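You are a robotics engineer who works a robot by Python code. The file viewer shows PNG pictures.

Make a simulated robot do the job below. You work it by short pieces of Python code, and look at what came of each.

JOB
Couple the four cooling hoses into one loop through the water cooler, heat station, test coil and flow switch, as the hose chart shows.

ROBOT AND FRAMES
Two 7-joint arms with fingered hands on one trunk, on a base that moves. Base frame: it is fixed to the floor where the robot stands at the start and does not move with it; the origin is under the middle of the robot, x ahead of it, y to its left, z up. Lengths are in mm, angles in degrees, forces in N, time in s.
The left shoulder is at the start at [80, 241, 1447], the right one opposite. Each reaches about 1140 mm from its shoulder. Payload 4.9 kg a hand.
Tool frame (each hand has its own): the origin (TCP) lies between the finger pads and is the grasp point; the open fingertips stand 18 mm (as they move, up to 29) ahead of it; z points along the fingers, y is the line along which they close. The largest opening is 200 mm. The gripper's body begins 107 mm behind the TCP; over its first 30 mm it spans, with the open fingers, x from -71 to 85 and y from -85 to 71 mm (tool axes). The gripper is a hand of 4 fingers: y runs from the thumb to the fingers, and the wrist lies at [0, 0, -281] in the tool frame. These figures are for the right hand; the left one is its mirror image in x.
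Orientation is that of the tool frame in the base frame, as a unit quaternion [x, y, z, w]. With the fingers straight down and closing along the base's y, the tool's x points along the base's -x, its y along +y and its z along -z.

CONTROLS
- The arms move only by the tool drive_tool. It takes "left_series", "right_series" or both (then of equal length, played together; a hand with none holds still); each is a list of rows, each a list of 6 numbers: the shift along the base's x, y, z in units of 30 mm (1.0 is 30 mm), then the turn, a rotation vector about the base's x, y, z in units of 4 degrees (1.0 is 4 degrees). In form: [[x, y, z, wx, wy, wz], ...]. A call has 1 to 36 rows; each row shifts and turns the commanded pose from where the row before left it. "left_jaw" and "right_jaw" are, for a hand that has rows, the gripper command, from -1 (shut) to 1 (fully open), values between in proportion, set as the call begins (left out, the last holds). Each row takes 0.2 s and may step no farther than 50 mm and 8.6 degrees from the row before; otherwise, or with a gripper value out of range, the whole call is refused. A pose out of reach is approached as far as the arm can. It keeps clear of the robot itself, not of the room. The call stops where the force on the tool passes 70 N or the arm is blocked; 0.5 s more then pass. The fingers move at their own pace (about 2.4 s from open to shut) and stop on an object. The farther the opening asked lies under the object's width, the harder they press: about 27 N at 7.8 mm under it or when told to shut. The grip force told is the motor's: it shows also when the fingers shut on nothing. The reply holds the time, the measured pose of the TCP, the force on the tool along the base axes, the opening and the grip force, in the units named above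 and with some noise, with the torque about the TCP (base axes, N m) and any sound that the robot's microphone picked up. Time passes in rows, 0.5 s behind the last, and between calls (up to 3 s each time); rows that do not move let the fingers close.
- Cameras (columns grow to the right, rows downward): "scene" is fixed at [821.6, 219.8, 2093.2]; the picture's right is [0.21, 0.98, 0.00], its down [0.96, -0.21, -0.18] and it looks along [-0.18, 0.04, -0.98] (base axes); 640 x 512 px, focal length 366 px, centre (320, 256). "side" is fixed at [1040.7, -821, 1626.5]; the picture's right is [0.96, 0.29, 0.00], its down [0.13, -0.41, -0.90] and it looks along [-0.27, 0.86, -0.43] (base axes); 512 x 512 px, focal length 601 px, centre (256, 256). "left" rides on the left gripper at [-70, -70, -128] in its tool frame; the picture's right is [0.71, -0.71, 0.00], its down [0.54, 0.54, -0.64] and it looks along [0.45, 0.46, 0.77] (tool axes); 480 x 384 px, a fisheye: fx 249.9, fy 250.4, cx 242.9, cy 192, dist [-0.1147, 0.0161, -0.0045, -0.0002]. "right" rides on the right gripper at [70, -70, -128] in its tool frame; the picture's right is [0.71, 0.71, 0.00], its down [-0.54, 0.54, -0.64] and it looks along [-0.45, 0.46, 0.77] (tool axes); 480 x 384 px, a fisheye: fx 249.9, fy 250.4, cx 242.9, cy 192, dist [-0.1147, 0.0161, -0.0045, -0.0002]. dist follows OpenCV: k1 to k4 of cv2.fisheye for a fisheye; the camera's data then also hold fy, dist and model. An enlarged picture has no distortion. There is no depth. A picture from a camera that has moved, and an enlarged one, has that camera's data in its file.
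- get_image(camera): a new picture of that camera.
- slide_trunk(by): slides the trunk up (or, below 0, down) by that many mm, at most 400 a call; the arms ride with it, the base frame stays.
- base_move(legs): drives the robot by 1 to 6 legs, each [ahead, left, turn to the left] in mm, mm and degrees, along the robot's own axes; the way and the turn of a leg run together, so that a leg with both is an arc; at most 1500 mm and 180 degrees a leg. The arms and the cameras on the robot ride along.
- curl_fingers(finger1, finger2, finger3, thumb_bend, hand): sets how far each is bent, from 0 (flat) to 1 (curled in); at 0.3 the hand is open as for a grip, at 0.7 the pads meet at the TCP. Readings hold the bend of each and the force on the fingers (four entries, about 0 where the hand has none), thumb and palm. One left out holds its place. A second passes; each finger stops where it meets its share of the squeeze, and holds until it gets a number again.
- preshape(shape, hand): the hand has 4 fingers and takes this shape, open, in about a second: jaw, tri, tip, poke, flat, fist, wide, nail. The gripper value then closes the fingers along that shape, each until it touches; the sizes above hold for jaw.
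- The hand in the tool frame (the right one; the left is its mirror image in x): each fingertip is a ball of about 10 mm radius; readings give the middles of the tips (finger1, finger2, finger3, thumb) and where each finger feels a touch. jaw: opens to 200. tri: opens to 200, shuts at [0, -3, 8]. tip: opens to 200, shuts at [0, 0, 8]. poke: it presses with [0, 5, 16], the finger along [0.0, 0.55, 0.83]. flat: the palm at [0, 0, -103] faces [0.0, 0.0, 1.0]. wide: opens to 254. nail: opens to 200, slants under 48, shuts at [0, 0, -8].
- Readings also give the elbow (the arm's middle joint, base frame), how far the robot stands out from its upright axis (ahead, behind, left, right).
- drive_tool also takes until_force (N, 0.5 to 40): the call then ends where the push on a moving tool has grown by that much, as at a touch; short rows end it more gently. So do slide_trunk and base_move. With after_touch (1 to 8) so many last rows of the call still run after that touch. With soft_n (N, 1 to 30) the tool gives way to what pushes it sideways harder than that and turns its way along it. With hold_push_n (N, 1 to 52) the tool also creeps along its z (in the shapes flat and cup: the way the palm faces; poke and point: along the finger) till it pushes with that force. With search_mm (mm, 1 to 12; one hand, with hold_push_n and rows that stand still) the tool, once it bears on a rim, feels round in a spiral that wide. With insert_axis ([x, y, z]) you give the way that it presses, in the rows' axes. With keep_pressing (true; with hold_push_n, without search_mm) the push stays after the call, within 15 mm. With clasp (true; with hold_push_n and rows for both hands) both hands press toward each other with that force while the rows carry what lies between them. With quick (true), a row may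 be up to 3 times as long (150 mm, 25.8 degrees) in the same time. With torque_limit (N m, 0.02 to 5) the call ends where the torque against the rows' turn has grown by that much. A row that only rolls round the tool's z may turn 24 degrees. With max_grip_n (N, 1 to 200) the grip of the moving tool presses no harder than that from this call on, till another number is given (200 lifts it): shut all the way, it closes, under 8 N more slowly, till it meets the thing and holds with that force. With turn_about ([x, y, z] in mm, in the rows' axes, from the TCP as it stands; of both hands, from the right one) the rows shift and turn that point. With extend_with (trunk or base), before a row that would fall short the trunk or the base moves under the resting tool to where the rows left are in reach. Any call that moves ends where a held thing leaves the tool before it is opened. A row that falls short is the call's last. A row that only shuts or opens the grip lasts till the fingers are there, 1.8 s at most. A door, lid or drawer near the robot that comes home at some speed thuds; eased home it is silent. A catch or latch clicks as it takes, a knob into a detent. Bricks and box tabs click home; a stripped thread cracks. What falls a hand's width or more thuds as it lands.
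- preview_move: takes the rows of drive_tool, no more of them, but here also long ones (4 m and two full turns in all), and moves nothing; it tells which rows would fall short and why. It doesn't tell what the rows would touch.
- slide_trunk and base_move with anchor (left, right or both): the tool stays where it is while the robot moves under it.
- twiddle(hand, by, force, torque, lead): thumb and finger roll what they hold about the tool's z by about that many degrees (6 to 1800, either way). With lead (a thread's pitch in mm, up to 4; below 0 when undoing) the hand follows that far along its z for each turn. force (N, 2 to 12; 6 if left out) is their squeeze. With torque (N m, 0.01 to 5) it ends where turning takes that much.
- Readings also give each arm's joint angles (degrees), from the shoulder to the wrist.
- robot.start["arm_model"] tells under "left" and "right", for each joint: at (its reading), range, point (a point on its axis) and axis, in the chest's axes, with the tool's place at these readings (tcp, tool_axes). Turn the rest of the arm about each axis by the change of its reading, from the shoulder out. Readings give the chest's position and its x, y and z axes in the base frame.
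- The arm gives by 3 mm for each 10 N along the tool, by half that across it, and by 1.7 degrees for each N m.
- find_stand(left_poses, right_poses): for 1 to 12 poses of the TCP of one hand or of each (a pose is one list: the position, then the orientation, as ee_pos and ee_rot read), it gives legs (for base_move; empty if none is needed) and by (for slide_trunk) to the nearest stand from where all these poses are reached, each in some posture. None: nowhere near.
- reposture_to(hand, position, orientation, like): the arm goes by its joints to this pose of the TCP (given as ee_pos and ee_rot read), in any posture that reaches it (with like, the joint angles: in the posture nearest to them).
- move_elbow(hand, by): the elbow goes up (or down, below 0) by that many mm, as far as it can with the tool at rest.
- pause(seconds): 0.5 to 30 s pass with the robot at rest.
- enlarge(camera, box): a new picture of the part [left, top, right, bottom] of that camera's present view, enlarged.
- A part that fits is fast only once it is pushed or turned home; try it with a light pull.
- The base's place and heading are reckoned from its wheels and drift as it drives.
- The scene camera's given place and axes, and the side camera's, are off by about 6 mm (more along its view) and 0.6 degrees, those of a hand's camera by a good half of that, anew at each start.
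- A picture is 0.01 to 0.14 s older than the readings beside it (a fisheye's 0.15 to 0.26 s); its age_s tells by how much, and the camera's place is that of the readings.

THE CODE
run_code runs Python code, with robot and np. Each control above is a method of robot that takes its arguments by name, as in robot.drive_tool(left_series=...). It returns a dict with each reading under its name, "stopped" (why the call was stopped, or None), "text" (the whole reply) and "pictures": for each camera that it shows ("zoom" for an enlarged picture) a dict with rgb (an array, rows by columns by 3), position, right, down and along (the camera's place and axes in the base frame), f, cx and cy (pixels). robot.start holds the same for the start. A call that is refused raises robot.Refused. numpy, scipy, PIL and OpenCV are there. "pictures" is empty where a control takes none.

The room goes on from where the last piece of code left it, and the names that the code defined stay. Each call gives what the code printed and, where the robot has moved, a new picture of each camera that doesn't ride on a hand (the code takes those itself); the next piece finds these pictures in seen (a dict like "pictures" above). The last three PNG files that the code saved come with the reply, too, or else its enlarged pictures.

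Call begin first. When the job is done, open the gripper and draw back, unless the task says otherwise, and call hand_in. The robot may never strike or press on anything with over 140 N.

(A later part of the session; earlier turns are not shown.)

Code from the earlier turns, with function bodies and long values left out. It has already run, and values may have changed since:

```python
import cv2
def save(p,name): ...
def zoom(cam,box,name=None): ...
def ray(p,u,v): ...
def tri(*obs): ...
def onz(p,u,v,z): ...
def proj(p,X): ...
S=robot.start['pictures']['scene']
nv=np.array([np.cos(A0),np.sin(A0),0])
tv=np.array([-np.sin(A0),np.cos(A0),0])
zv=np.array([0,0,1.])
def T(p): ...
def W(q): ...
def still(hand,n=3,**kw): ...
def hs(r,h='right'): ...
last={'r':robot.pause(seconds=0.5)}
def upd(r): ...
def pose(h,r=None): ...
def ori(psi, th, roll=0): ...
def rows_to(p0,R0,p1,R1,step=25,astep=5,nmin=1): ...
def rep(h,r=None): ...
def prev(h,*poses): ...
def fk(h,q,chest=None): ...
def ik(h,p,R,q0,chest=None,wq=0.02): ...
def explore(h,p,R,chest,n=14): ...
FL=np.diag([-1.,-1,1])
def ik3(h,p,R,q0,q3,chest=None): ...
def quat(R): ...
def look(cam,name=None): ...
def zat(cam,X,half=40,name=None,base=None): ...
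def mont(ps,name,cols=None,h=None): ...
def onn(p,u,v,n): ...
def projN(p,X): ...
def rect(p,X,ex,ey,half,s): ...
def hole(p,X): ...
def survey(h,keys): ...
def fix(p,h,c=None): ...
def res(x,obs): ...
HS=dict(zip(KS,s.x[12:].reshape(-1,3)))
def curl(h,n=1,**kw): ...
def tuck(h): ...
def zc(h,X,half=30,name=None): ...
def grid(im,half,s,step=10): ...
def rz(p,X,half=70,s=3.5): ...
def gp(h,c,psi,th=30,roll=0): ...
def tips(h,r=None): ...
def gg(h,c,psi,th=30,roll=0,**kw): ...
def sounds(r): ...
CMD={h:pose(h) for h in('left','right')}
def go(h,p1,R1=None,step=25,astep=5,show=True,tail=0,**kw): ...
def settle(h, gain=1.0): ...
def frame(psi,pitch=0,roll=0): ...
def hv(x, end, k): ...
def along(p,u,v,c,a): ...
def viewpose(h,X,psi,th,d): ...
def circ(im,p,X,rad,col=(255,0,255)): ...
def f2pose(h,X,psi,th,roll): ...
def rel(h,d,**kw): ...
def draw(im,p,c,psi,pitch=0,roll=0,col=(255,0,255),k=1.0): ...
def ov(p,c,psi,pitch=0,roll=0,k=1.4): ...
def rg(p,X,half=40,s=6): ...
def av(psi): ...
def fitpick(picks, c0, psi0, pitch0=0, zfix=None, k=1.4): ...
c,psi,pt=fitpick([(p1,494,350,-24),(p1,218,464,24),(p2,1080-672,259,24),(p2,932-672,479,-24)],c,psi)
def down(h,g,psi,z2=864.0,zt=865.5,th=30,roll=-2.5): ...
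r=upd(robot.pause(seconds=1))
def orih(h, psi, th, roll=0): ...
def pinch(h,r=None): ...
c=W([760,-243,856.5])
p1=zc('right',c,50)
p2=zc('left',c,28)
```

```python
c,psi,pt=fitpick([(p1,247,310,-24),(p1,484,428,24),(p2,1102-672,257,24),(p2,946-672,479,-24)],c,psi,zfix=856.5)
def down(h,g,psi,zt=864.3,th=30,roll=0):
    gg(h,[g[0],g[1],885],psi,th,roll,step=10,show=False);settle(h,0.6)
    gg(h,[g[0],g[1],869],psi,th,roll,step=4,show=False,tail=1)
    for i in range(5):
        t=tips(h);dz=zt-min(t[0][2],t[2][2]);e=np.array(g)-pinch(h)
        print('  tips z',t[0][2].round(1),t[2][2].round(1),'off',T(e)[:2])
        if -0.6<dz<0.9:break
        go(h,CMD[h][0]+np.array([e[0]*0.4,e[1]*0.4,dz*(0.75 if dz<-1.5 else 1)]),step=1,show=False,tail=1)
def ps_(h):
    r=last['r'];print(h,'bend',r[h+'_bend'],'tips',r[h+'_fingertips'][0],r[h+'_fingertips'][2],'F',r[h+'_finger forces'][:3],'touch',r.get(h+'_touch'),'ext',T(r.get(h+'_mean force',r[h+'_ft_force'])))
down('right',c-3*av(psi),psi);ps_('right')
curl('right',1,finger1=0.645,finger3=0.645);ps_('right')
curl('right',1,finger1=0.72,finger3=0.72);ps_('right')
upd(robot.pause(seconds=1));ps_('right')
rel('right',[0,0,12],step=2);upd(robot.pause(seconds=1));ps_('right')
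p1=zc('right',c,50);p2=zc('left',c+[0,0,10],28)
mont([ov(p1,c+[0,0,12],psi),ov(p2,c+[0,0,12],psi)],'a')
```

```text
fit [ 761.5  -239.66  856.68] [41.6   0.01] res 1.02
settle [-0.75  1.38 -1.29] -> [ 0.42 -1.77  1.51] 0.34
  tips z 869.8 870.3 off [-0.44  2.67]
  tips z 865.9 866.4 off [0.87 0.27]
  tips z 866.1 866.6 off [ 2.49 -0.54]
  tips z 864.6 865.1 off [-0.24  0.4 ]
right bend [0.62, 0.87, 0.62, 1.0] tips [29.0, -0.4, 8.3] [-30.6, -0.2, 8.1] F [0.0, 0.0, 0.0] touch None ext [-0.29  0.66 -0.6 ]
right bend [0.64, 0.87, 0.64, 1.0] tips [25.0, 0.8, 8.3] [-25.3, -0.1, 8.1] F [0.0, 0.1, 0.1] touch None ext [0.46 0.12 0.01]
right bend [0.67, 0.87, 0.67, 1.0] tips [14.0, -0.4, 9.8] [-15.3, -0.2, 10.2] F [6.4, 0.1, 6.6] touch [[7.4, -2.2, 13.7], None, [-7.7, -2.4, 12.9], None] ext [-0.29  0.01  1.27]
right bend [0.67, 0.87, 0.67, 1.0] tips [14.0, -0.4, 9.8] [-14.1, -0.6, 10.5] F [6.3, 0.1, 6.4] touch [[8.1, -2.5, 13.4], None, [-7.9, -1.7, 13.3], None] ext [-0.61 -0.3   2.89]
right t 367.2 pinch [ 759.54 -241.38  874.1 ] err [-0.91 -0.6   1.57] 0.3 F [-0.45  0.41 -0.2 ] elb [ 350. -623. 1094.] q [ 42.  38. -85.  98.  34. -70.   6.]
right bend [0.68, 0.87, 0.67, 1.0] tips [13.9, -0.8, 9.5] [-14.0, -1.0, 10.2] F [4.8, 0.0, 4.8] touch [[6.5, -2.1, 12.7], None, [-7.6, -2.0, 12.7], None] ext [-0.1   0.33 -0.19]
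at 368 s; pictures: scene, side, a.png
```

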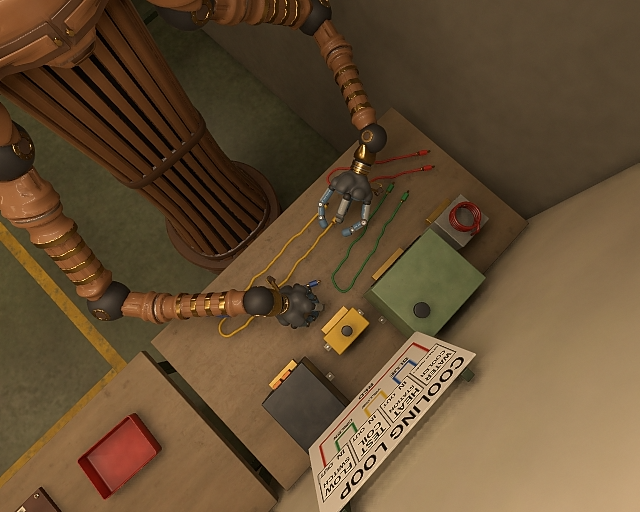

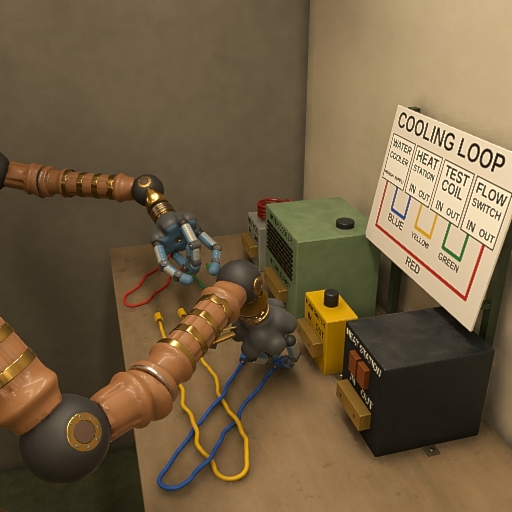

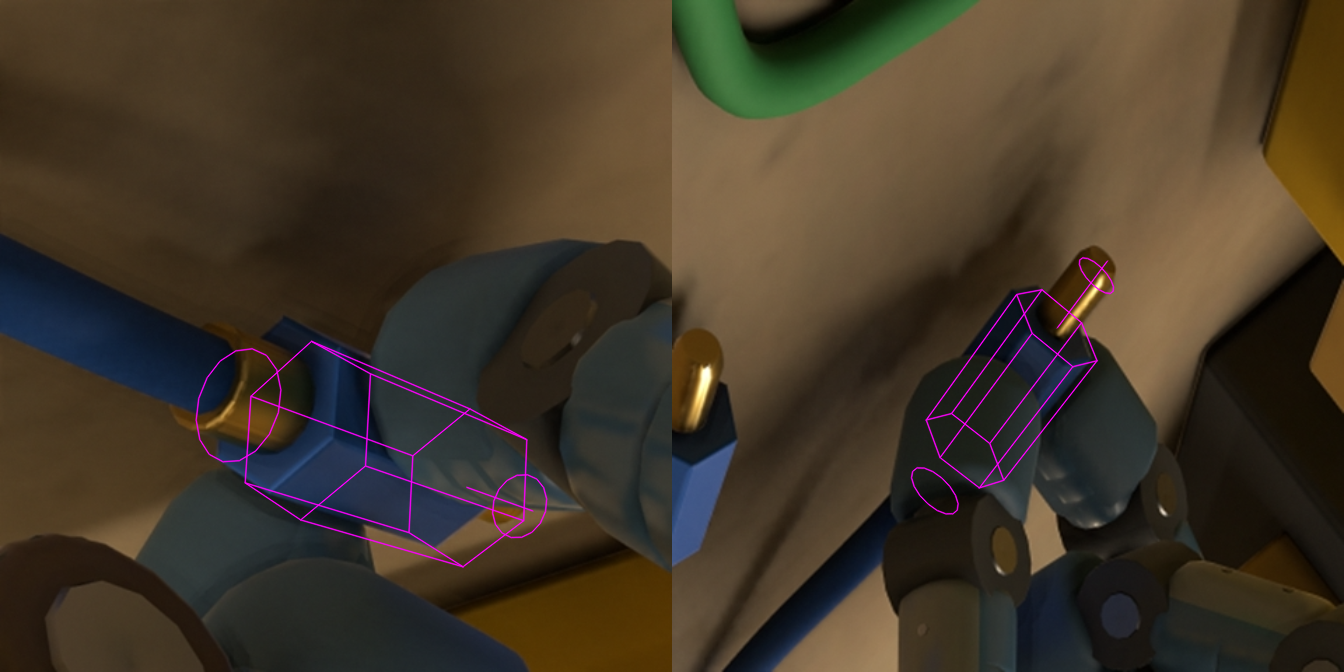

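```python
c1,psi1,pt1=fitpick([(p1,222,380,-24),(p2,1095-672,267,24),(p1,503,500,24)],c+[0,0,12],psi)
INH={}
def setin(h,c,psi,pt):
    p,R=pose(h);INH[h]=(R.T@(c-p),R.T@frame(psi,pt));print('in hand',INH[h][0],INH[h][1][:,0])
def plug(h):
    p,R=pose(h);c=p+R@INH[h][0];a=T(R@INH[h][1][:,0]);return c,np.degrees(np.arctan2(a[1],a[0])),np.degrees(np.arcsin(a[2]))
def ppose(h,c,psi,pt=0):
    R=frame(psi,pt)@INH[h][1].T;return np.array(c)-R@INH[h][0],R
def pg(h,c,psi,pt=0,**kw):
    r=go(h,*ppose(h,c,psi,pt),show=False,**kw);cc,a,b=plug(h)
    print(h,'t',r['t'],'plug',T(cc),round(a,1),round(b,1),'F',T(r[h+'_ft_force']),'fing',r[h+'_finger forces'][0],r[h+'_finger forces'][2],'w',round(abs(r[h+'_fingertips'][0][0]-r[h+'_fingertips'][2][0]),1),'elb',T(r[h+'_elbow']).round());return r
setin('right',c1,psi1,pt1)
pg('right',W([765,-300,875]),28,step=8,astep=2.5)
pg('right',W([768,-365,880]),13,step=8,astep=2.5)
pg('right',W([768,-426,895]),0,step=8,astep=2.5)
pg('right',W([778,-426,907]),0,step=5,astep=2.5);ps_('right')
vp=viewpose('left',W([795,-426,907]),-75,62,340);print(T(vp[0]));prev('left',vp)
go('left',*vp);upd(robot.pause(seconds=0.7))
c1,psi1,pt1=plug('right')
p1=zc('right',c1+12*nv,55);p2=zc('left',c1+12*nv,32)
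def ovs(p,h,k):
    im=ov(p,*plug(h));an=np.linspace(0,2*np.pi,24);u,v=projN(p,HS[k]+4.5*(np.cos(an)[:,None]*tv+np.sin(an)[:,None]*zv))
    for a,b in zip(u,v):cv2.circle(im,(int(round(a*1.4)),int(round(b*1.4))),1,(0,255,255),-1)
    return im
mont([ovs(p1,'right','heatIN'),ovs(p2,'right','heatIN')],'a')
```

```text
fit [ 763.22 -240.07  865.56] [41.2   3.26] res 0.17
in hand [-1.37 -1.83 18.93] [-0.01  0.9   0.45]
right t 370.2 plug [ 764.87 -299.96  877.21] 27.9 -0.3 F [ 0.25 -0.16 -0.7 ] fing 4.0 3.8 w 26.0 elb [ 339. -633. 1090.]
  >> ['stopped in row 7 (right hand): the held thing left the tool; the commanded pose is now the measured one']
right t 372.0 plug [ 765.92 -345.18  877.71] 17.2 -0.4 F [ 0.66  0.65 -0.9 ] fing 0.0 0.0 w 15.8 elb [ 318. -635. 1079.]
right t 374.6 plug [ 769.95 -427.04  895.96] 0.1 0.0 F [-0.21 -1.06  1.3 ] fing 0.0 0.0 w 15.8 elb [ 289. -636. 1067.]
right t 376.0 plug [ 781.47 -425.82  907.96] 0.1 0.0 F [-0.08 -0.31  0.  ] fing 0.0 0.0 w 15.8 elb [ 304. -642. 1079.]
right bend [0.71, 0.87, 0.71, 1.0] tips [8.1, 0.5, 6.8] [-7.7, -0.4, 6.8] F [0.0, 0.0, 0.0] touch None ext [-0.08 -0.31  0.  ]
[ 772.05 -253.81 1020.11]
every row is in reach
left fingertips at the last pose, as now bent (base frame): [[763.0, 262.0, 1050.0], [802.0, 191.0, 1049.0], [755.0, 211.0, 1035.0], [778.0, 214.0, 993.0]]
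left t 380.2 pinch [ 767.87 -214.17 1038.93] err [ 1.94  1.21 -1.61] 0.2 F [ 0.17 -0.47 -0.3 ] elb [ 410.  275. 1210.] q [ 50.  59. -98.  94. 102. -33. -51.]
at 381 s; pictures: scene, side, a.png
```

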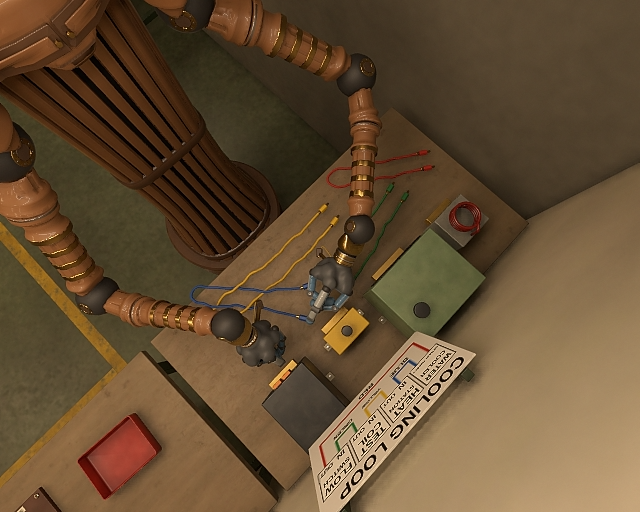

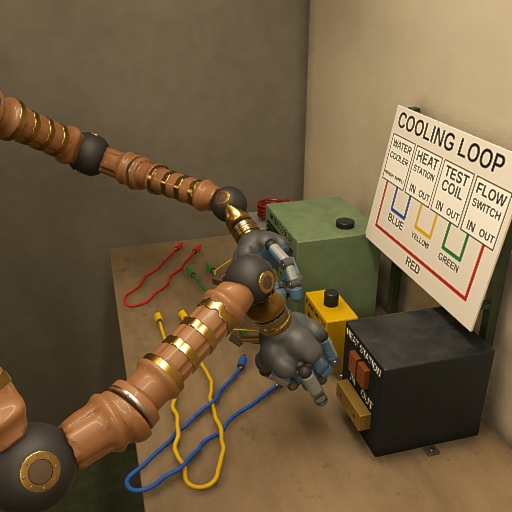

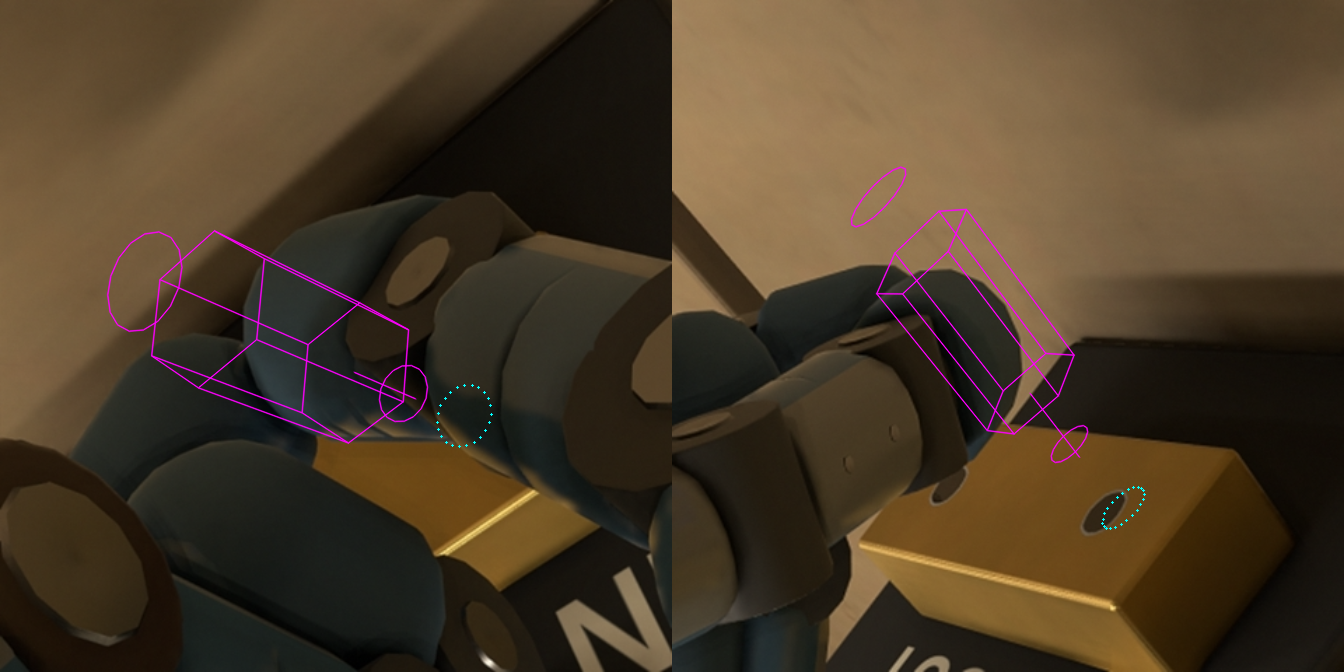

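```python
curl('right',1,finger1=0.6,finger3=0.6)
gg('right',W([720,-440,960]),0,30)
vp=viewpose('left',W([700,-400,960]),-80,70,480);print(T(vp[0]))
go('left',*vp)
def goR(h,p,R,**kw): return go(h,W(p),R,**kw)
goR('right',[690,-440,1010],ori(0,20))
curl('right',3,finger2=0.4);curl('right',3,thumb_bend=0.4)
r=upd(robot.preshape(shape='nail',hand='right'));upd(robot.pause(seconds=1.5))
def jaw(h,w,n=1,**kw): return upd(robot.drive_tool(**{h+'_series':[[0]*6]*n,h+'_jaw':w/100-1},**kw))
for w in[48,40,34,30]:
    jaw('right',w,3);r=upd(robot.pause(seconds=0.5));hs(r)
ims=[zc('left',pose('right')[0]+[0,0,30],55)]
curl('right',5,finger1=1.0);hs(last['r'])
curl('right',4,finger3=0.92);hs(last['r'])
ims.append(zc('left',pose('right')[0]+[0,0,30],55))
t0=last['r']['t']
r=upd(robot.drive_tool(right_series=[[0,0,0.01,0,0,0]],right_jaw=-0.85));print(r['t']-t0);hs(r)
r=curl('right',1,finger1=1.0,finger3=0.92);print(r['t']-t0);hs(r)
r=upd(robot.pause(seconds=1));hs(r)
ims.append(zc('left',pose('right')[0]+[0,0,30],55));mont(ims,'a')
```

```text
right t 383.3 pinch [ 722.42 -439.08  960.06] err [ 2.09  0.47 -0.19] 0.5 F [-0.25  0.16  0.  ] elb [ 248. -646. 1054.] q [ 65.  29. -86. 119.  15. -92.  31.]
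[ 646.77  -81.98 1075.23]
left t 386.2 pinch [ 644.08  -37.34 1088.35] err [ 0.64  3.51 -2.03] 0.7 F [-0.25  0.16 -0.3 ] elb [ 227.  371. 1188.] q [  82.   56. -102.  109.  116.  -52.  -71.]
right t 390.4 pinch [ 694.75 -440.91 1005.59] err [ 2.36 -1.28  3.5 ] 0.2 F [ 0.58 -0.02 -0.2 ] elb [ 358. -778. 1225.] q [ 58.  61. -95. 120.  45. -89. -31.]
nail [0.0, 0.65, 0.0, 0.54] [[146.2, 0.0, -13.2], [-0.4, 33.7, -8.5], [-146.6, 0.0, -13.0], [0.8, -34.2, -8.1]] [0.1, 0.0, 0.1, 0.0, 0.1, 0.1] w 49.1 F 0.0
nail [0.0, 0.67, 0.0, 0.57] [[144.7, -0.4, -12.8], [-0.4, 29.9, -8.4], [-146.6, 0.0, -13.0], [0.1, -29.5, -8.6]] [0.0, 0.0, 0.0, 0.1, 0.0, 0.0] w 40.3 F 0.0
nail [0.0, 0.69, 0.0, 0.58] [[144.9, 0.3, -11.6], [0.1, 26.6, -7.7], [-144.6, -0.8, -12.3], [-0.5, -26.4, -8.5]] [0.0, 0.1, 0.1, 0.0, 0.1, 0.1] w 33.6 F 0.1
nail [0.0, 0.7, 0.0, 0.59] [[144.9, 0.3, -11.6], [0.2, 24.8, -7.7], [-146.0, 0.3, -13.4], [0.7, -24.2, -7.8]] [0.1, 0.0, 0.1, 0.0, 0.1, 0.0] w 30.2 F 0.1
fingers [1.0, 0.7, 0.0, 0.58] [[-25.9, 0.5, -55.6], [0.2, 24.8, -7.7], [-146.0, 0.3, -13.4], [0.7, -24.2, -7.8]] [0.0, 0.0, 0.0, 0.0, 0.0, 0.0] w 45.3 F 0.0
fingers [1.0, 0.7, 0.81, 0.59] [[-23.9, 0.0, -57.9], [0.2, 24.8, -7.7], [13.2, -0.3, -11.6], [0.7, -24.2, -7.8]] [0.0, 0.1, 0.0, 0.0, 0.0, 0.0] w 45.7 F 0.2
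1.1000000000000227
nail [0.0, 0.74, 0.0, 0.62] [[142.0, 0.1, -9.7], [-0.8, 14.2, -10.0], [-139.9, 0.8, -8.5], [0.1, -15.5, -10.4]] [0.0, 0.0, 0.0, 0.0, 0.0, 0.0] w 14.9 F 0.1
2.400000000000034
fingers [0.34, 0.73, 0.34, 0.62] [[97.9, -1.2, 11.1], [-0.1, 16.5, -7.4], [-96.9, 0.0, 16.0], [0.2, -17.7, -7.7]] [0.1, 0.1, 0.1, 0.1, 0.1, 0.1] w 87.1 F 0.0
fingers [0.54, 0.73, 0.54, 0.6] [[46.4, 0.3, 14.9], [-0.1, 16.5, -7.4], [-43.7, 0.2, 18.5], [0.2, -17.7, -7.7]] [0.0, 0.1, 0.0, 0.0, 0.0, 0.0] w 39.2 F 0.0
at 423 s; pictures: scene, side, a.png
```

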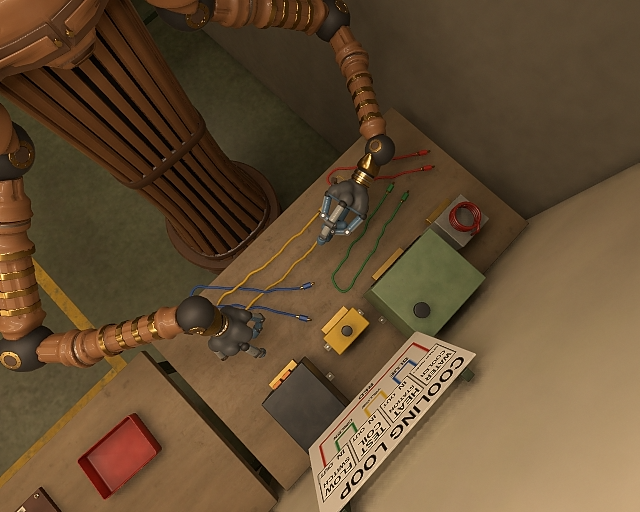

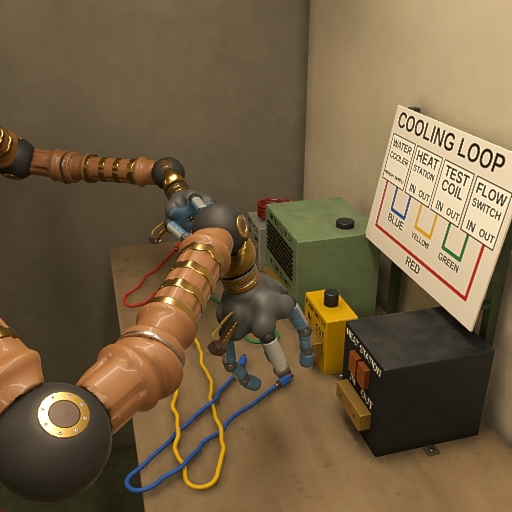

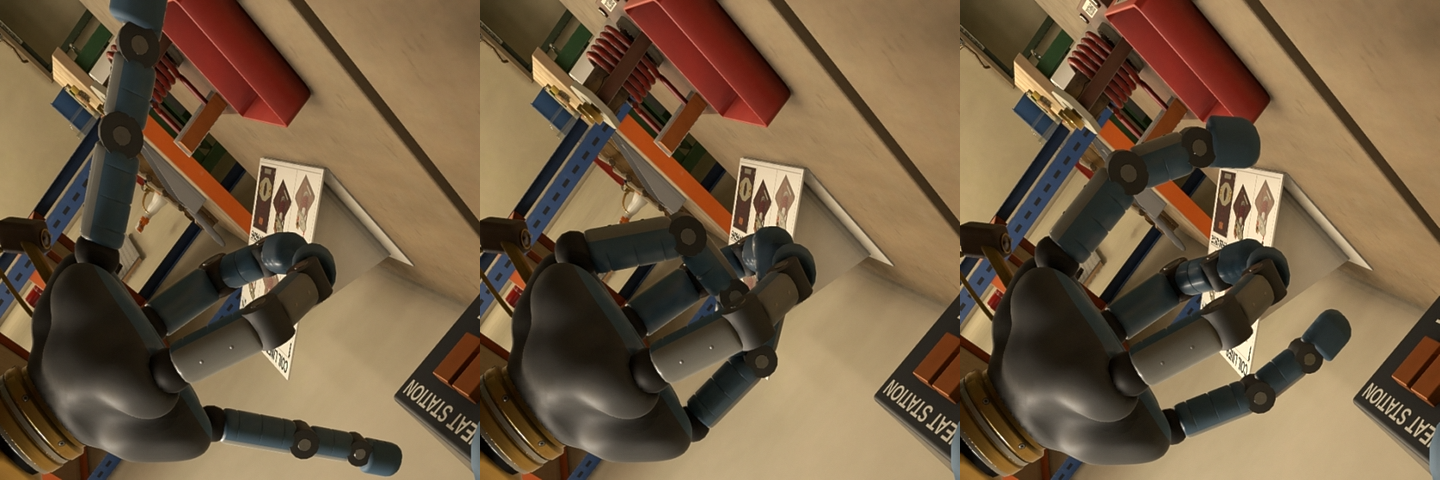

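```python
def nailtuck(h,first='finger1',second='finger3',w=38):
    upd(robot.preshape(shape='nail',hand=h));upd(robot.pause(seconds=1.5))
    jaw(h,w,3);upd(robot.pause(seconds=0.5))
    curl(h,1,**{first:1.0});upd(robot.pause(seconds=4))
    curl(h,1,**{second:0.93});upd(robot.pause(seconds=5));hs(last['r'],h)
nailtuck('right','finger3','finger1')
vp=viewpose('left',pose('right')[0],-80,70,380);go('left',*vp)
ims=[zc('left',pose('right')[0]+[0,0,20],50),look('right')]
r=curl('right',1,finger2=0.8,thumb_bend=0.8);hs(r)
for i in range(2): r=upd(robot.pause(seconds=0.5));hs(r)
ims+=[look('right')];mont(ims,'a')
```

```text
fingers [0.88, 0.68, 1.0, 0.58] [[-16.9, -0.6, -29.9], [-0.6, 28.4, -7.7], [26.5, 0.9, -60.9], [0.1, -28.8, -7.6]] [0.0, 0.0, 0.0, 0.0, 0.1, 0.0] w 25.0 F 0.0
left t 444.0 pinch [ 665.9  -169.55 1123.95] err [-0.12  5.48  0.29] 0.7 F [-0.06  0.28  0.7 ] elb [ 323.  341. 1205.] q [  66.   58. -100.  113.  106.  -38.  -54.]
fingers [0.88, 0.71, 1.0, 0.74] [[-16.9, -0.6, -29.9], [-0.6, 16.6, -0.1], [26.5, 0.9, -60.9], [0.4, 2.2, -2.8]] [0.0, 0.0, 0.0, 0.0, 0.0, 0.0] w 16.9 F 0.0
fingers [0.88, 0.69, 1.0, 0.78] [[-16.9, -0.6, -29.9], [-0.1, 16.5, 3.7], [26.5, 0.9, -60.9], [0.4, 3.7, -2.3]] [0.0, 0.0, 0.0, 0.0, 0.0, 0.0] w 17.2 F 0.1
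fingers [0.88, 0.69, 1.0, 0.77] [[-16.9, -0.6, -29.9], [0.0, 16.0, 4.8], [26.5, 0.9, -60.9], [0.4, 3.7, -2.3]] [0.1, 0.0, 0.0, 0.0, 0.0, 0.0] w 17.2 F 0.0
at 446 s; pictures: scene, side, a.png
```

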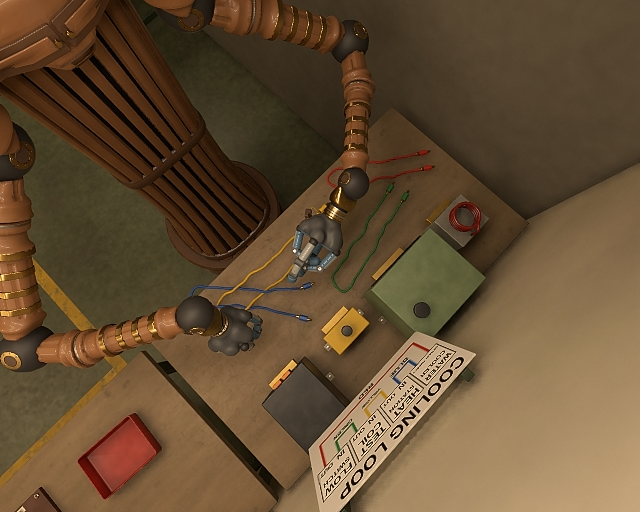

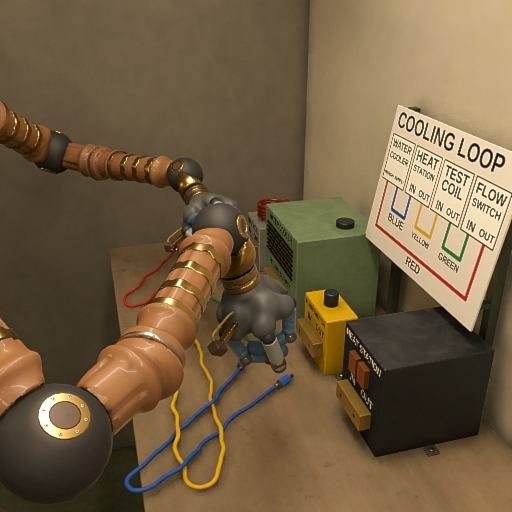

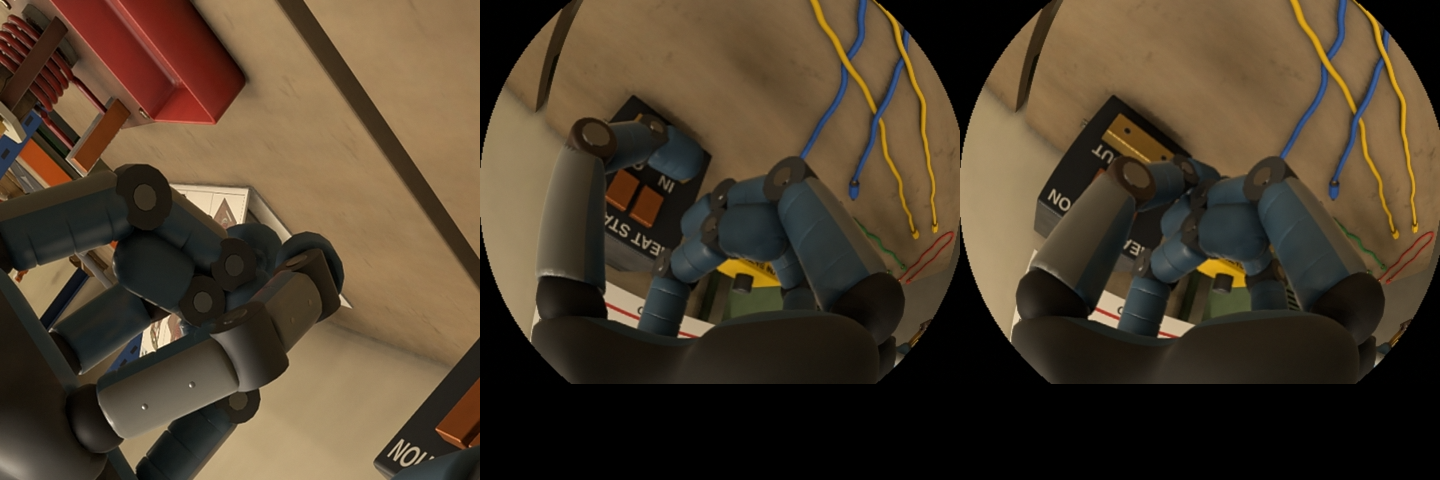

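```python
vp=viewpose('left',W([680,-400,860]),-80,72,450);print(T(vp[0]));go('left',*vp)
upd(robot.preshape(shape='nail',hand='right'));upd(robot.pause(seconds=1.5));jaw('right',36,4)
Rn=ori(90,0)
goR('right',[720,-480,900],Rn);settle('right');hs(last['r'])
r=goR('right',[720,-480,845],Rn,step=2,until_force=2.5)
def tinfo(h):
    r=upd(robot.pause(seconds=0.6));p,R=pose(h)
    print('TCP',T(p),'tips',r[h+'_fingertips'],'z',tips(h)[:,2].round(1),'F',r[h+'_finger forces'],'ext',T(r[h+'_mean force']),'touch',r.get(h+'_touch'))
tinfo('right');rel('right',[0,0,-1.5]);tinfo('right')
mont([zc('left',pose('right')[0],30),zc('right',pose('right')[0],80)],'a')
rel('right',[0,0,40]);tinfo('right')
```

```text
[ 635.34 -106.39  959.1 ]
left t 448.3 pinch [633.49 -63.49 973.69] err [1.5  1.17 1.2 ] 0.4 F [ 0.51 -0.69  0.2 ] elb [ 212.  321. 1129.] q [  83.   46. -108.   99.  115.  -52.  -84.]
right t 459.0 pinch [ 724.18 -480.91  916.1 ] err [ 4.13 -0.86  3.3 ] 0.4 F [-0.16 -0.25 -0.3 ] elb [ 433. -758. 1313.] q [  47.   74. -107.   93.   72.  -74. -130.]
settle [ 3.9  -0.84  3.5 ] -> [-1.75  0.92  0.3 ] 0.46
nail [0.0, 0.68, 0.0, 0.58] [[145.7, 0.1, -13.1], [-0.1, 27.8, -7.3], [-145.6, -0.1, -12.5], [0.3, -27.7, -8.0]] [0.1, 0.0, 0.0, 0.0, 0.0, 0.0] w 36.0 F 0.2
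  >> ["stopped in row 26 (right hand): the force on the tool changed by as much as was asked; the commanded pose now lies on the row's line, as far along as the tool got"]
right t 465.8 pinch [ 718.98 -478.29  864.9 ] err [-1.07  1.79  7.1 ] 0.3 F [ 0.84 -0.54 -0.4 ] elb [ 431. -746. 1277.] q [  46.   70. -109.   89.   69.  -72. -131.]
TCP [ 718.93 -478.21  852.2 ] tips [[145.7, 0.1, -13.1], [-0.1, 27.8, -7.3], [-145.6, -0.1, -12.5], [0.3, -27.7, -8.0]] z [864.9 859.6 865.1 860.1] F [0.0, 0.0, 0.1, 0.0, 0.3, 0.0] ext [-0.48 -0.18  0.5 ] touch None
right t 466.9 pinch [ 719.36 -478.4   864.4 ] err [ 0.39 -0.13  1.  ] 0.1 F [-0.63  1.24  2.3 ] elb [ 431. -746. 1277.] q [  46.   70. -109.   89.   69.  -72. -131.]
TCP [ 719.32 -478.34  851.6 ] tips [[145.7, 0.1, -13.1], [-0.1, 27.8, -7.3], [-145.6, -0.1, -12.5], [-0.7, -26.3, -8.0]] z [864.6 859.  864.2 859.5] F [0.0, 2.0, 0.0, 0.0, 1.8, 0.0] ext [-0.62  0.37  2.95] touch [None, [-0.1, 25.8, 0.3], None, [0.6, -27.6, 1.1]]
right t 468.3 pinch [ 718.29 -479.86  903.3 ] err [-0.67 -1.59 -0.1 ] 0.1 F [ 0.39  0.23 -0.2 ] elb [ 428. -755. 1297.] q [  48.   72. -107.   93.   70.  -74. -130.]
TCP [ 718.29 -480.3   890.  ] tips [[145.7, 0.1, -13.1], [0.1, 27.3, -6.8], [-145.6, -0.1, -12.5], [0.2, -28.3, -6.0]] z [902.7 896.9 902.9 895.9] F [0.0, 0.0, 0.0, 0.0, 0.0, 0.1] ext [ 0.07 -0.08  0.18] touch None
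at 469 s; pictures: scene, side, a.png
```

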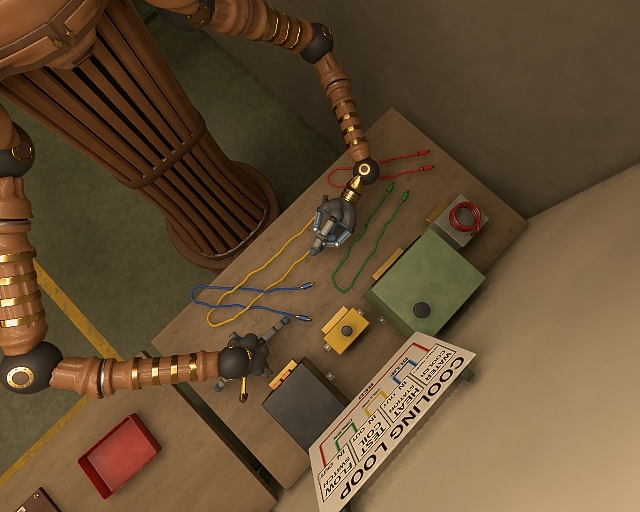

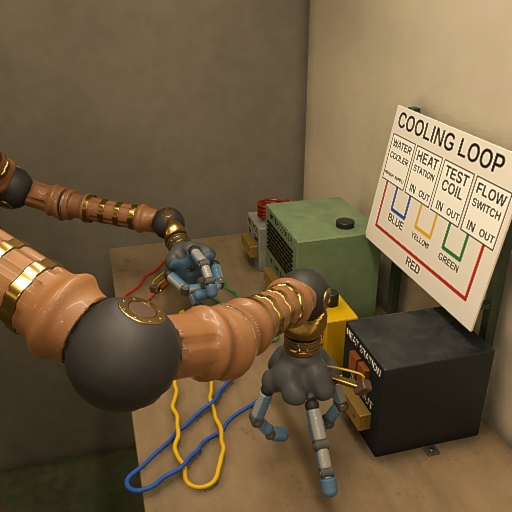

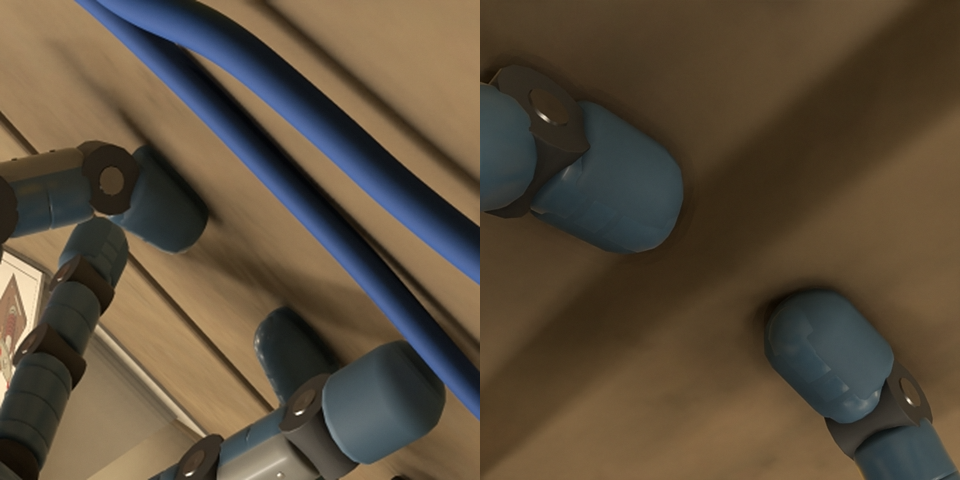

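```python
goR('right',[700,-420,1000],ori(30,25))
nailtuck('right','finger1','finger3',w=36)
MODE={'right':'nail','left':'2t'}
def orih(h,psi,th,roll=0):
    R=ori(psi,th,roll)
    if MODE[h]=='13': return np.stack([R[:,1],-R[:,0],R[:,2]],1)
    return R@FL if h=='left' else R
def fi(h): return (0,2) if MODE[h]=='13' else (1,3)
def pinch(h,r=None):
    t=tips(h,r);i,j=fi(h);return (t[i]+t[j])/2
def gp(h,c,psi,th=30,roll=0):
    R=orih(h,psi,th,roll);return np.array(c,float)-R@np.array([0,0,-8. if MODE[h]=='nail' else 8.3]),R
def ps_(h):
    r=last['r'];i,j=fi(h);print(h,'bend',r[h+'_bend'],'tips',r[h+'_fingertips'][i],r[h+'_fingertips'][j],'F',r[h+'_finger forces'],'touch',r.get(h+'_touch'),'ext',T(r.get(h+'_mean force',r[h+'_ft_force'])))
print(T(onz(S,304,318,850)))
gg('right',W([740,-310,915]),25,25);upd(robot.pause(seconds=0.7))
c=W([760,-290,856.7]);psi=25
p1=zc('right',c,50);p2=zc('left',c,40)
mont([ov(p1,c,psi),ov(p2,c,psi)],'a')
```

```text
right t 471.9 pinch [ 694.83 -423.97 1008.34] err [-0.53 -1.33 -3.3 ] 0.6 F [ 0.17 -0.11  0.  ] elb [ 329. -796. 1227.] q [ 63.  61. -98. 119.  50. -75. -64.]
fingers [1.0, 0.69, 0.87, 0.58] [[-25.8, 0.4, -60.3], [-0.3, 27.6, -8.1], [17.1, -0.1, -27.9], [0.2, -27.8, -8.4]] [0.0, 0.0, 0.1, 0.0, 0.1, 0.0] w 49.0 F 0.1
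[ 754.91 -284.92  850.  ]
right t 492.0 pinch [ 739.42 -309.92  911.82] err [-0.57  0.12 -3.45] 0.6 F [ 0.53 -0.1  -0.2 ] elb [ 392. -696. 1173.] q [ 46.  53. -98. 104.  37. -72. -54.]
at 493 s; pictures: scene, side, a.png
```

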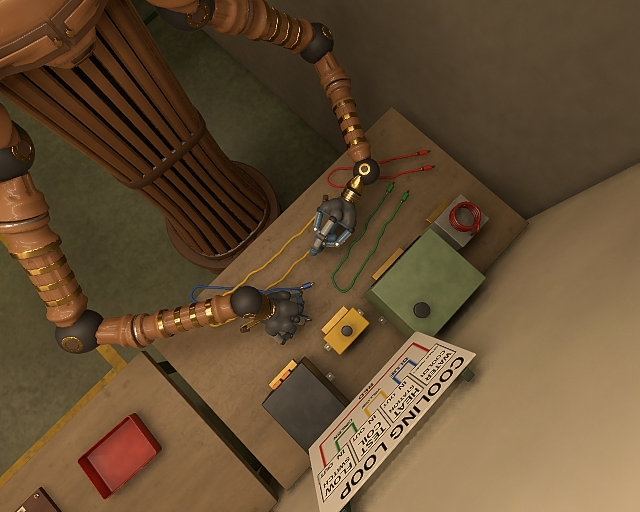

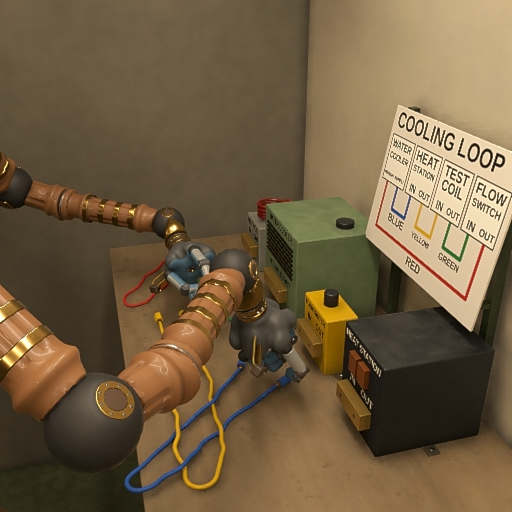

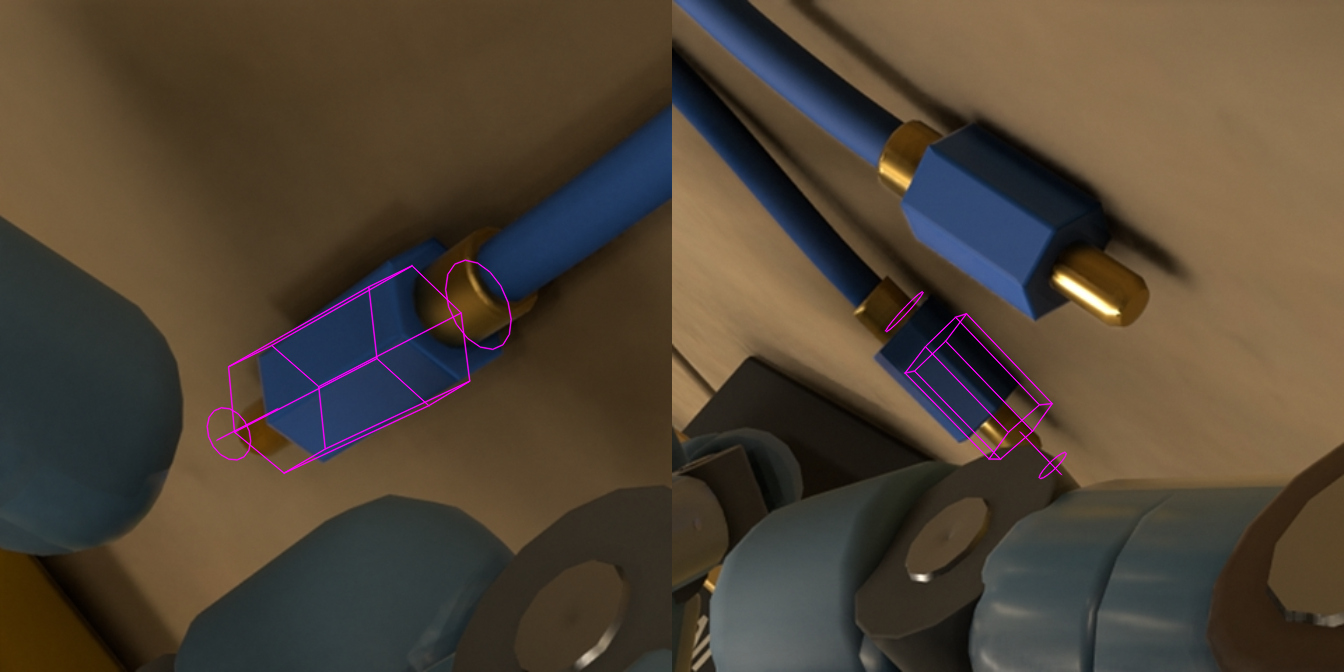

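```python
c,psi,pt=fitpick([(p1,503,272,-24),(p1,255,432,24),(p2,871-672,296,-24),(p2,1025-672,445,24)],c,psi)
def down(h,g,psi,zt=860.3,th=25,roll=0):
    gg(h,[g[0],g[1],888],psi,th,roll,step=10,show=False);settle(h,0.7)
    gg(h,[g[0],g[1],zt+6],psi,th,roll,step=4,show=False,tail=1);i,j=fi(h)
    for k in range(5):
        t=tips(h);dz=zt-min(t[i][2],t[j][2]);e=np.array(g)-pinch(h);Fz=last['r'][h+'_ft_force'][2]
        print('  tips z',t[i][2].round(1),t[j][2].round(1),'off',T(e)[:2],'Fz',Fz,last['r'][h+'_finger forces'])
        if -0.6<dz<0.9 or Fz>3:break
        go(h,CMD[h][0]+np.array([e[0]*0.4,e[1]*0.4,dz*(0.75 if dz<-1.5 else 1)]),step=1,show=False,tail=1)
g=c-3*av(psi)-3*frame(psi)[:,1]
down('right',g,psi);ps_('right')
ims=[ov(zc('right',c,55),c,psi,k=1)]
curl('right',1,finger2=0.8,thumb_bend=0.8);ps_('right')
upd(robot.pause(seconds=1));ps_('right')
ims+=[ov(zc('right',c,55),c,psi,k=1),ov(zc('left',c,25),c,psi,k=1)];mont(ims,'a')
```

```text
fit [ 754.3  -294.35  858.62] [29.1   0.29] res 0.75
settle [ 1.03 -1.26 -2.65] -> [ 0.35 -0.1   0.05] 0.2
  tips z 866.0 866.0 off [2.04 0.44] Fz 0.0 [0.0, 0.1, 0.1, 0.0, 0.0, 0.1]
  tips z 862.1 862.0 off [ 1.37 -0.79] Fz -0.4 [0.0, 0.0, 0.0, 0.0, 0.0, 0.0]
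  tips z 861.2 861.2 off [-0.67 -1.  ] Fz 1.2 [0.0, 0.5, 0.0, 0.0, 1.0, 0.0]
  tips z 860.8 860.9 off [-0.48 -1.04] Fz 4.1 [0.0, 1.4, 0.0, 0.0, 2.3, 0.0]
right bend [1.0, 0.69, 0.88, 0.59] tips [-0.3, 27.6, -8.1] [-0.3, -26.9, -8.3] F [0.0, 1.4, 0.0, 0.0, 2.3, 0.0] touch [None, [4.6, 20.7, 2.0], None, [5.1, -30.3, 0.3]] ext [ 1.17 -0.04  4.1 ]
right bend [1.0, 0.71, 0.88, 0.63] tips [0.2, 20.2, -6.6] [-0.6, -16.7, -4.9] F [0.1, 0.1, 0.0, 0.1, 11.3, 0.1] touch [None, None, None, [5.8, -11.4, 4.4]] ext [ 1.45 -2.56  9.02]
right bend [1.0, 0.71, 0.88, 0.64] tips [0.2, 20.2, -6.6] [-0.1, -17.6, -5.2] F [0.1, 0.1, 0.1, 0.0, 10.4, 0.0] touch [None, None, None, [5.3, -10.1, 3.7]] ext [ 1.52 -4.12 11.02]
at 501 s; pictures: scene, side, a.png
```

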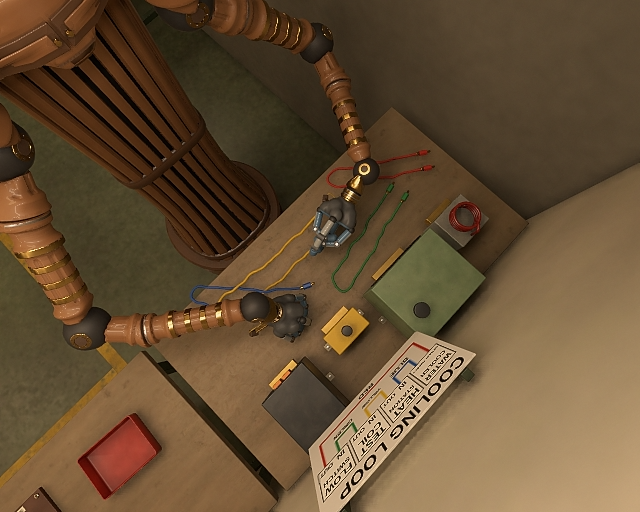

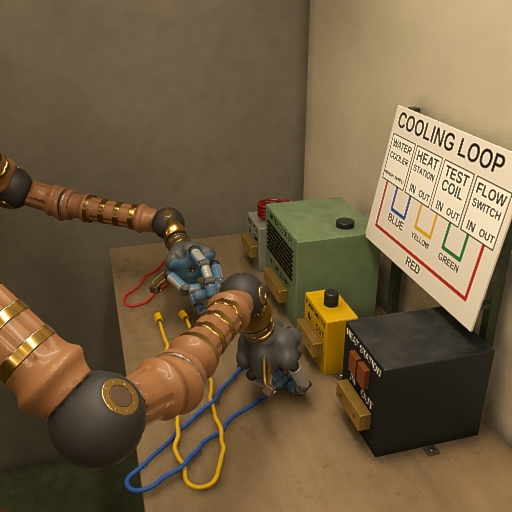

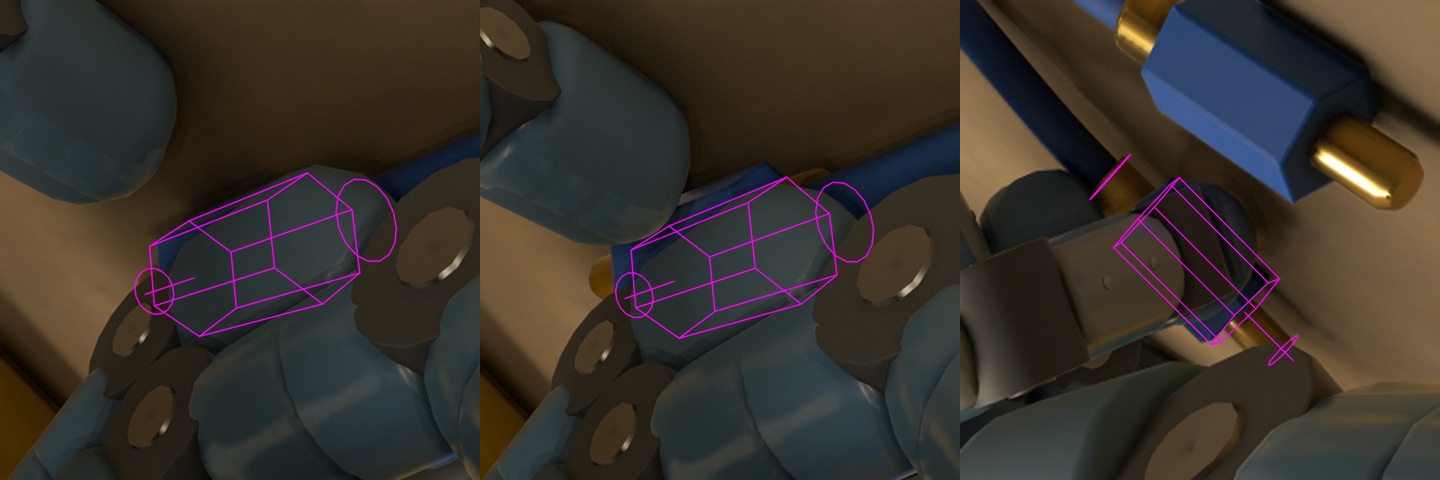

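```python
print(tips('right')[:,2].round(1))
rel('right',[0,0,3],step=1,tail=3);ps_('right');print(tips('right')[:,2].round(1))
curl('right',1,finger2=0.8,thumb_bend=0.8);ps_('right')
upd(robot.pause(seconds=1));ps_('right');print(tips('right')[:,2].round(1))
ims=[ov(zc('right',c,55),c,psi,k=1),ov(zc('left',c,25),c,psi,k=1)];mont(ims,'a')
```

```text
[922.5 862.7 875.9 861.8]
right t 502.5 pinch [ 753.95 -297.88  862.12] err [-0.66 -0.34  1.94] 0.3 F [-0.19 -2.5   4.9 ] elb [ 397. -680. 1162.] q [  44.   52. -100.   97.   38.  -65.  -59.]
right bend [1.0, 0.71, 0.88, 0.64] tips [0.2, 20.2, -6.6] [0.3, -18.1, -3.6] F [0.0, 0.0, 0.0, 0.0, 5.5, 0.0] touch [None, None, None, [5.5, -11.2, 5.3]] ext [-0.82 -1.8   5.87]
[923.2 863.5 876.7 860.8]
right bend [1.0, 0.71, 0.88, 0.7] tips [-0.2, 16.9, -1.4] [-0.1, -12.9, 1.4] F [0.1, 14.6, 0.0, 0.0, 12.7, 0.0] touch [None, [1.5, 11.8, 2.0], None, [1.6, -7.1, 6.1]] ext [-1.54 -2.66 11.95]
right bend [1.0, 0.71, 0.88, 0.68] tips [0.3, 16.3, 0.1] [0.3, -13.4, 0.4] F [0.1, 17.3, 0.0, 0.0, 12.2, 0.0] touch [None, [1.4, 10.5, 2.3], None, [1.8, -7.3, 5.9]] ext [-4.8  -0.84 18.23]
[930.6 864.9 884.  864.4]
at 505 s; pictures: scene, side, a.png
```

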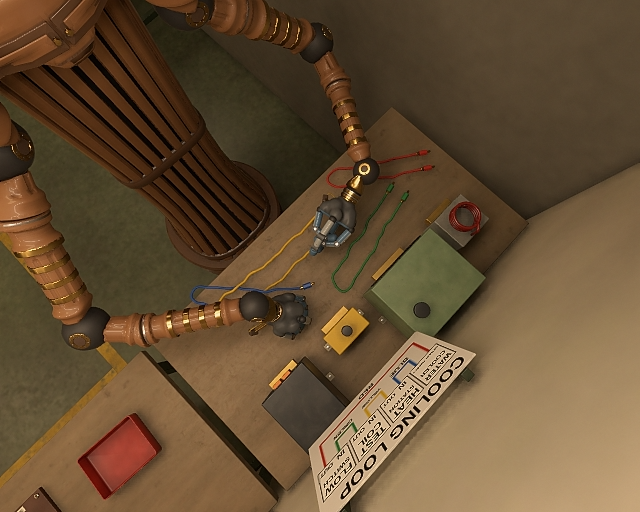

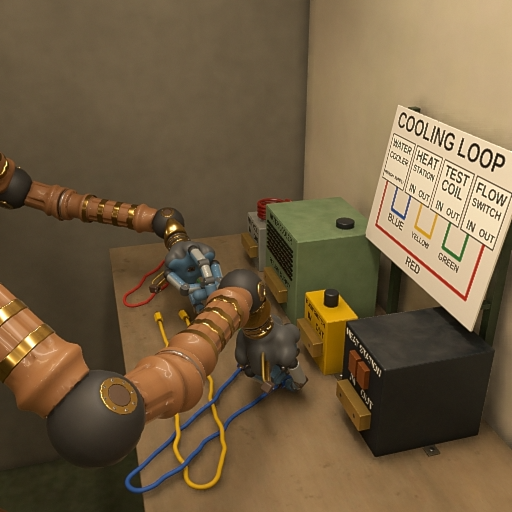

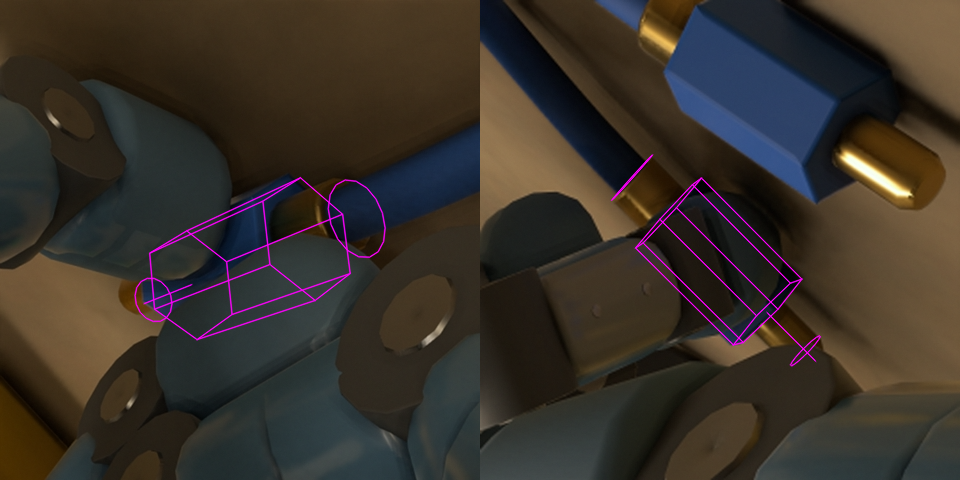

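```python
for k in range(4):
    rel('right',[0,0,5],step=1.5,tail=2,show=False);ps_('right')
upd(robot.pause(seconds=2));ps_('right');print(tips('right')[:,2].round(1))
c2=c+[0,0,8]
p1=zc('right',c2,55);p2=zc('left',c2,28)
mont([ov(p1,c2,psi),ov(p2,c2,psi)],'a')
```

```text
right bend [1.0, 0.71, 0.88, 0.7] tips [1.2, 15.7, 0.7] [-0.2, -14.7, 1.7] F [0.0, 13.3, 0.0, 0.0, 6.5, 0.0] touch [None, [2.1, 8.7, 4.1], None, [1.1, -8.2, 5.2]] ext [-1.43  0.46  9.81]
right bend [1.0, 0.7, 0.88, 0.68] tips [1.2, 15.9, 2.7] [0.1, -12.2, 1.1] F [0.0, 8.0, 0.1, 0.1, 4.5, 0.0] touch [None, [3.4, 10.6, 5.7], None, [2.4, -7.0, 6.3]] ext [-0.74  1.12  5.77]
right bend [1.0, 0.68, 0.88, 0.7] tips [5.8, 15.7, 5.6] [-0.3, -11.4, 3.8] F [0.0, 6.9, 0.0, 0.0, 6.2, 0.0] touch [None, [4.6, 9.5, 8.2], None, [1.6, -5.1, 8.2]] ext [-0.55 -0.69  4.68]
right bend [1.0, 0.69, 0.88, 0.7] tips [6.2, 16.0, 6.4] [0.3, -10.2, 4.1] F [0.1, 3.9, 0.0, 0.1, 3.9, 0.0] touch [None, [7.3, 8.2, 9.2], None, [2.3, -4.7, 10.0]] ext [-0.55  0.66  0.12]
right bend [1.0, 0.69, 0.88, 0.7] tips [7.5, 15.8, 6.5] [0.3, -10.2, 4.1] F [0.1, 3.8, 0.0, 0.1, 3.9, 0.1] touch [None, [6.1, 9.0, 9.0], None, [2.9, -4.7, 11.1]] ext [-0.13  0.3  -0.34]
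[941.  866.4 894.4 871.5]
at 512 s; pictures: scene, side, a.png
```

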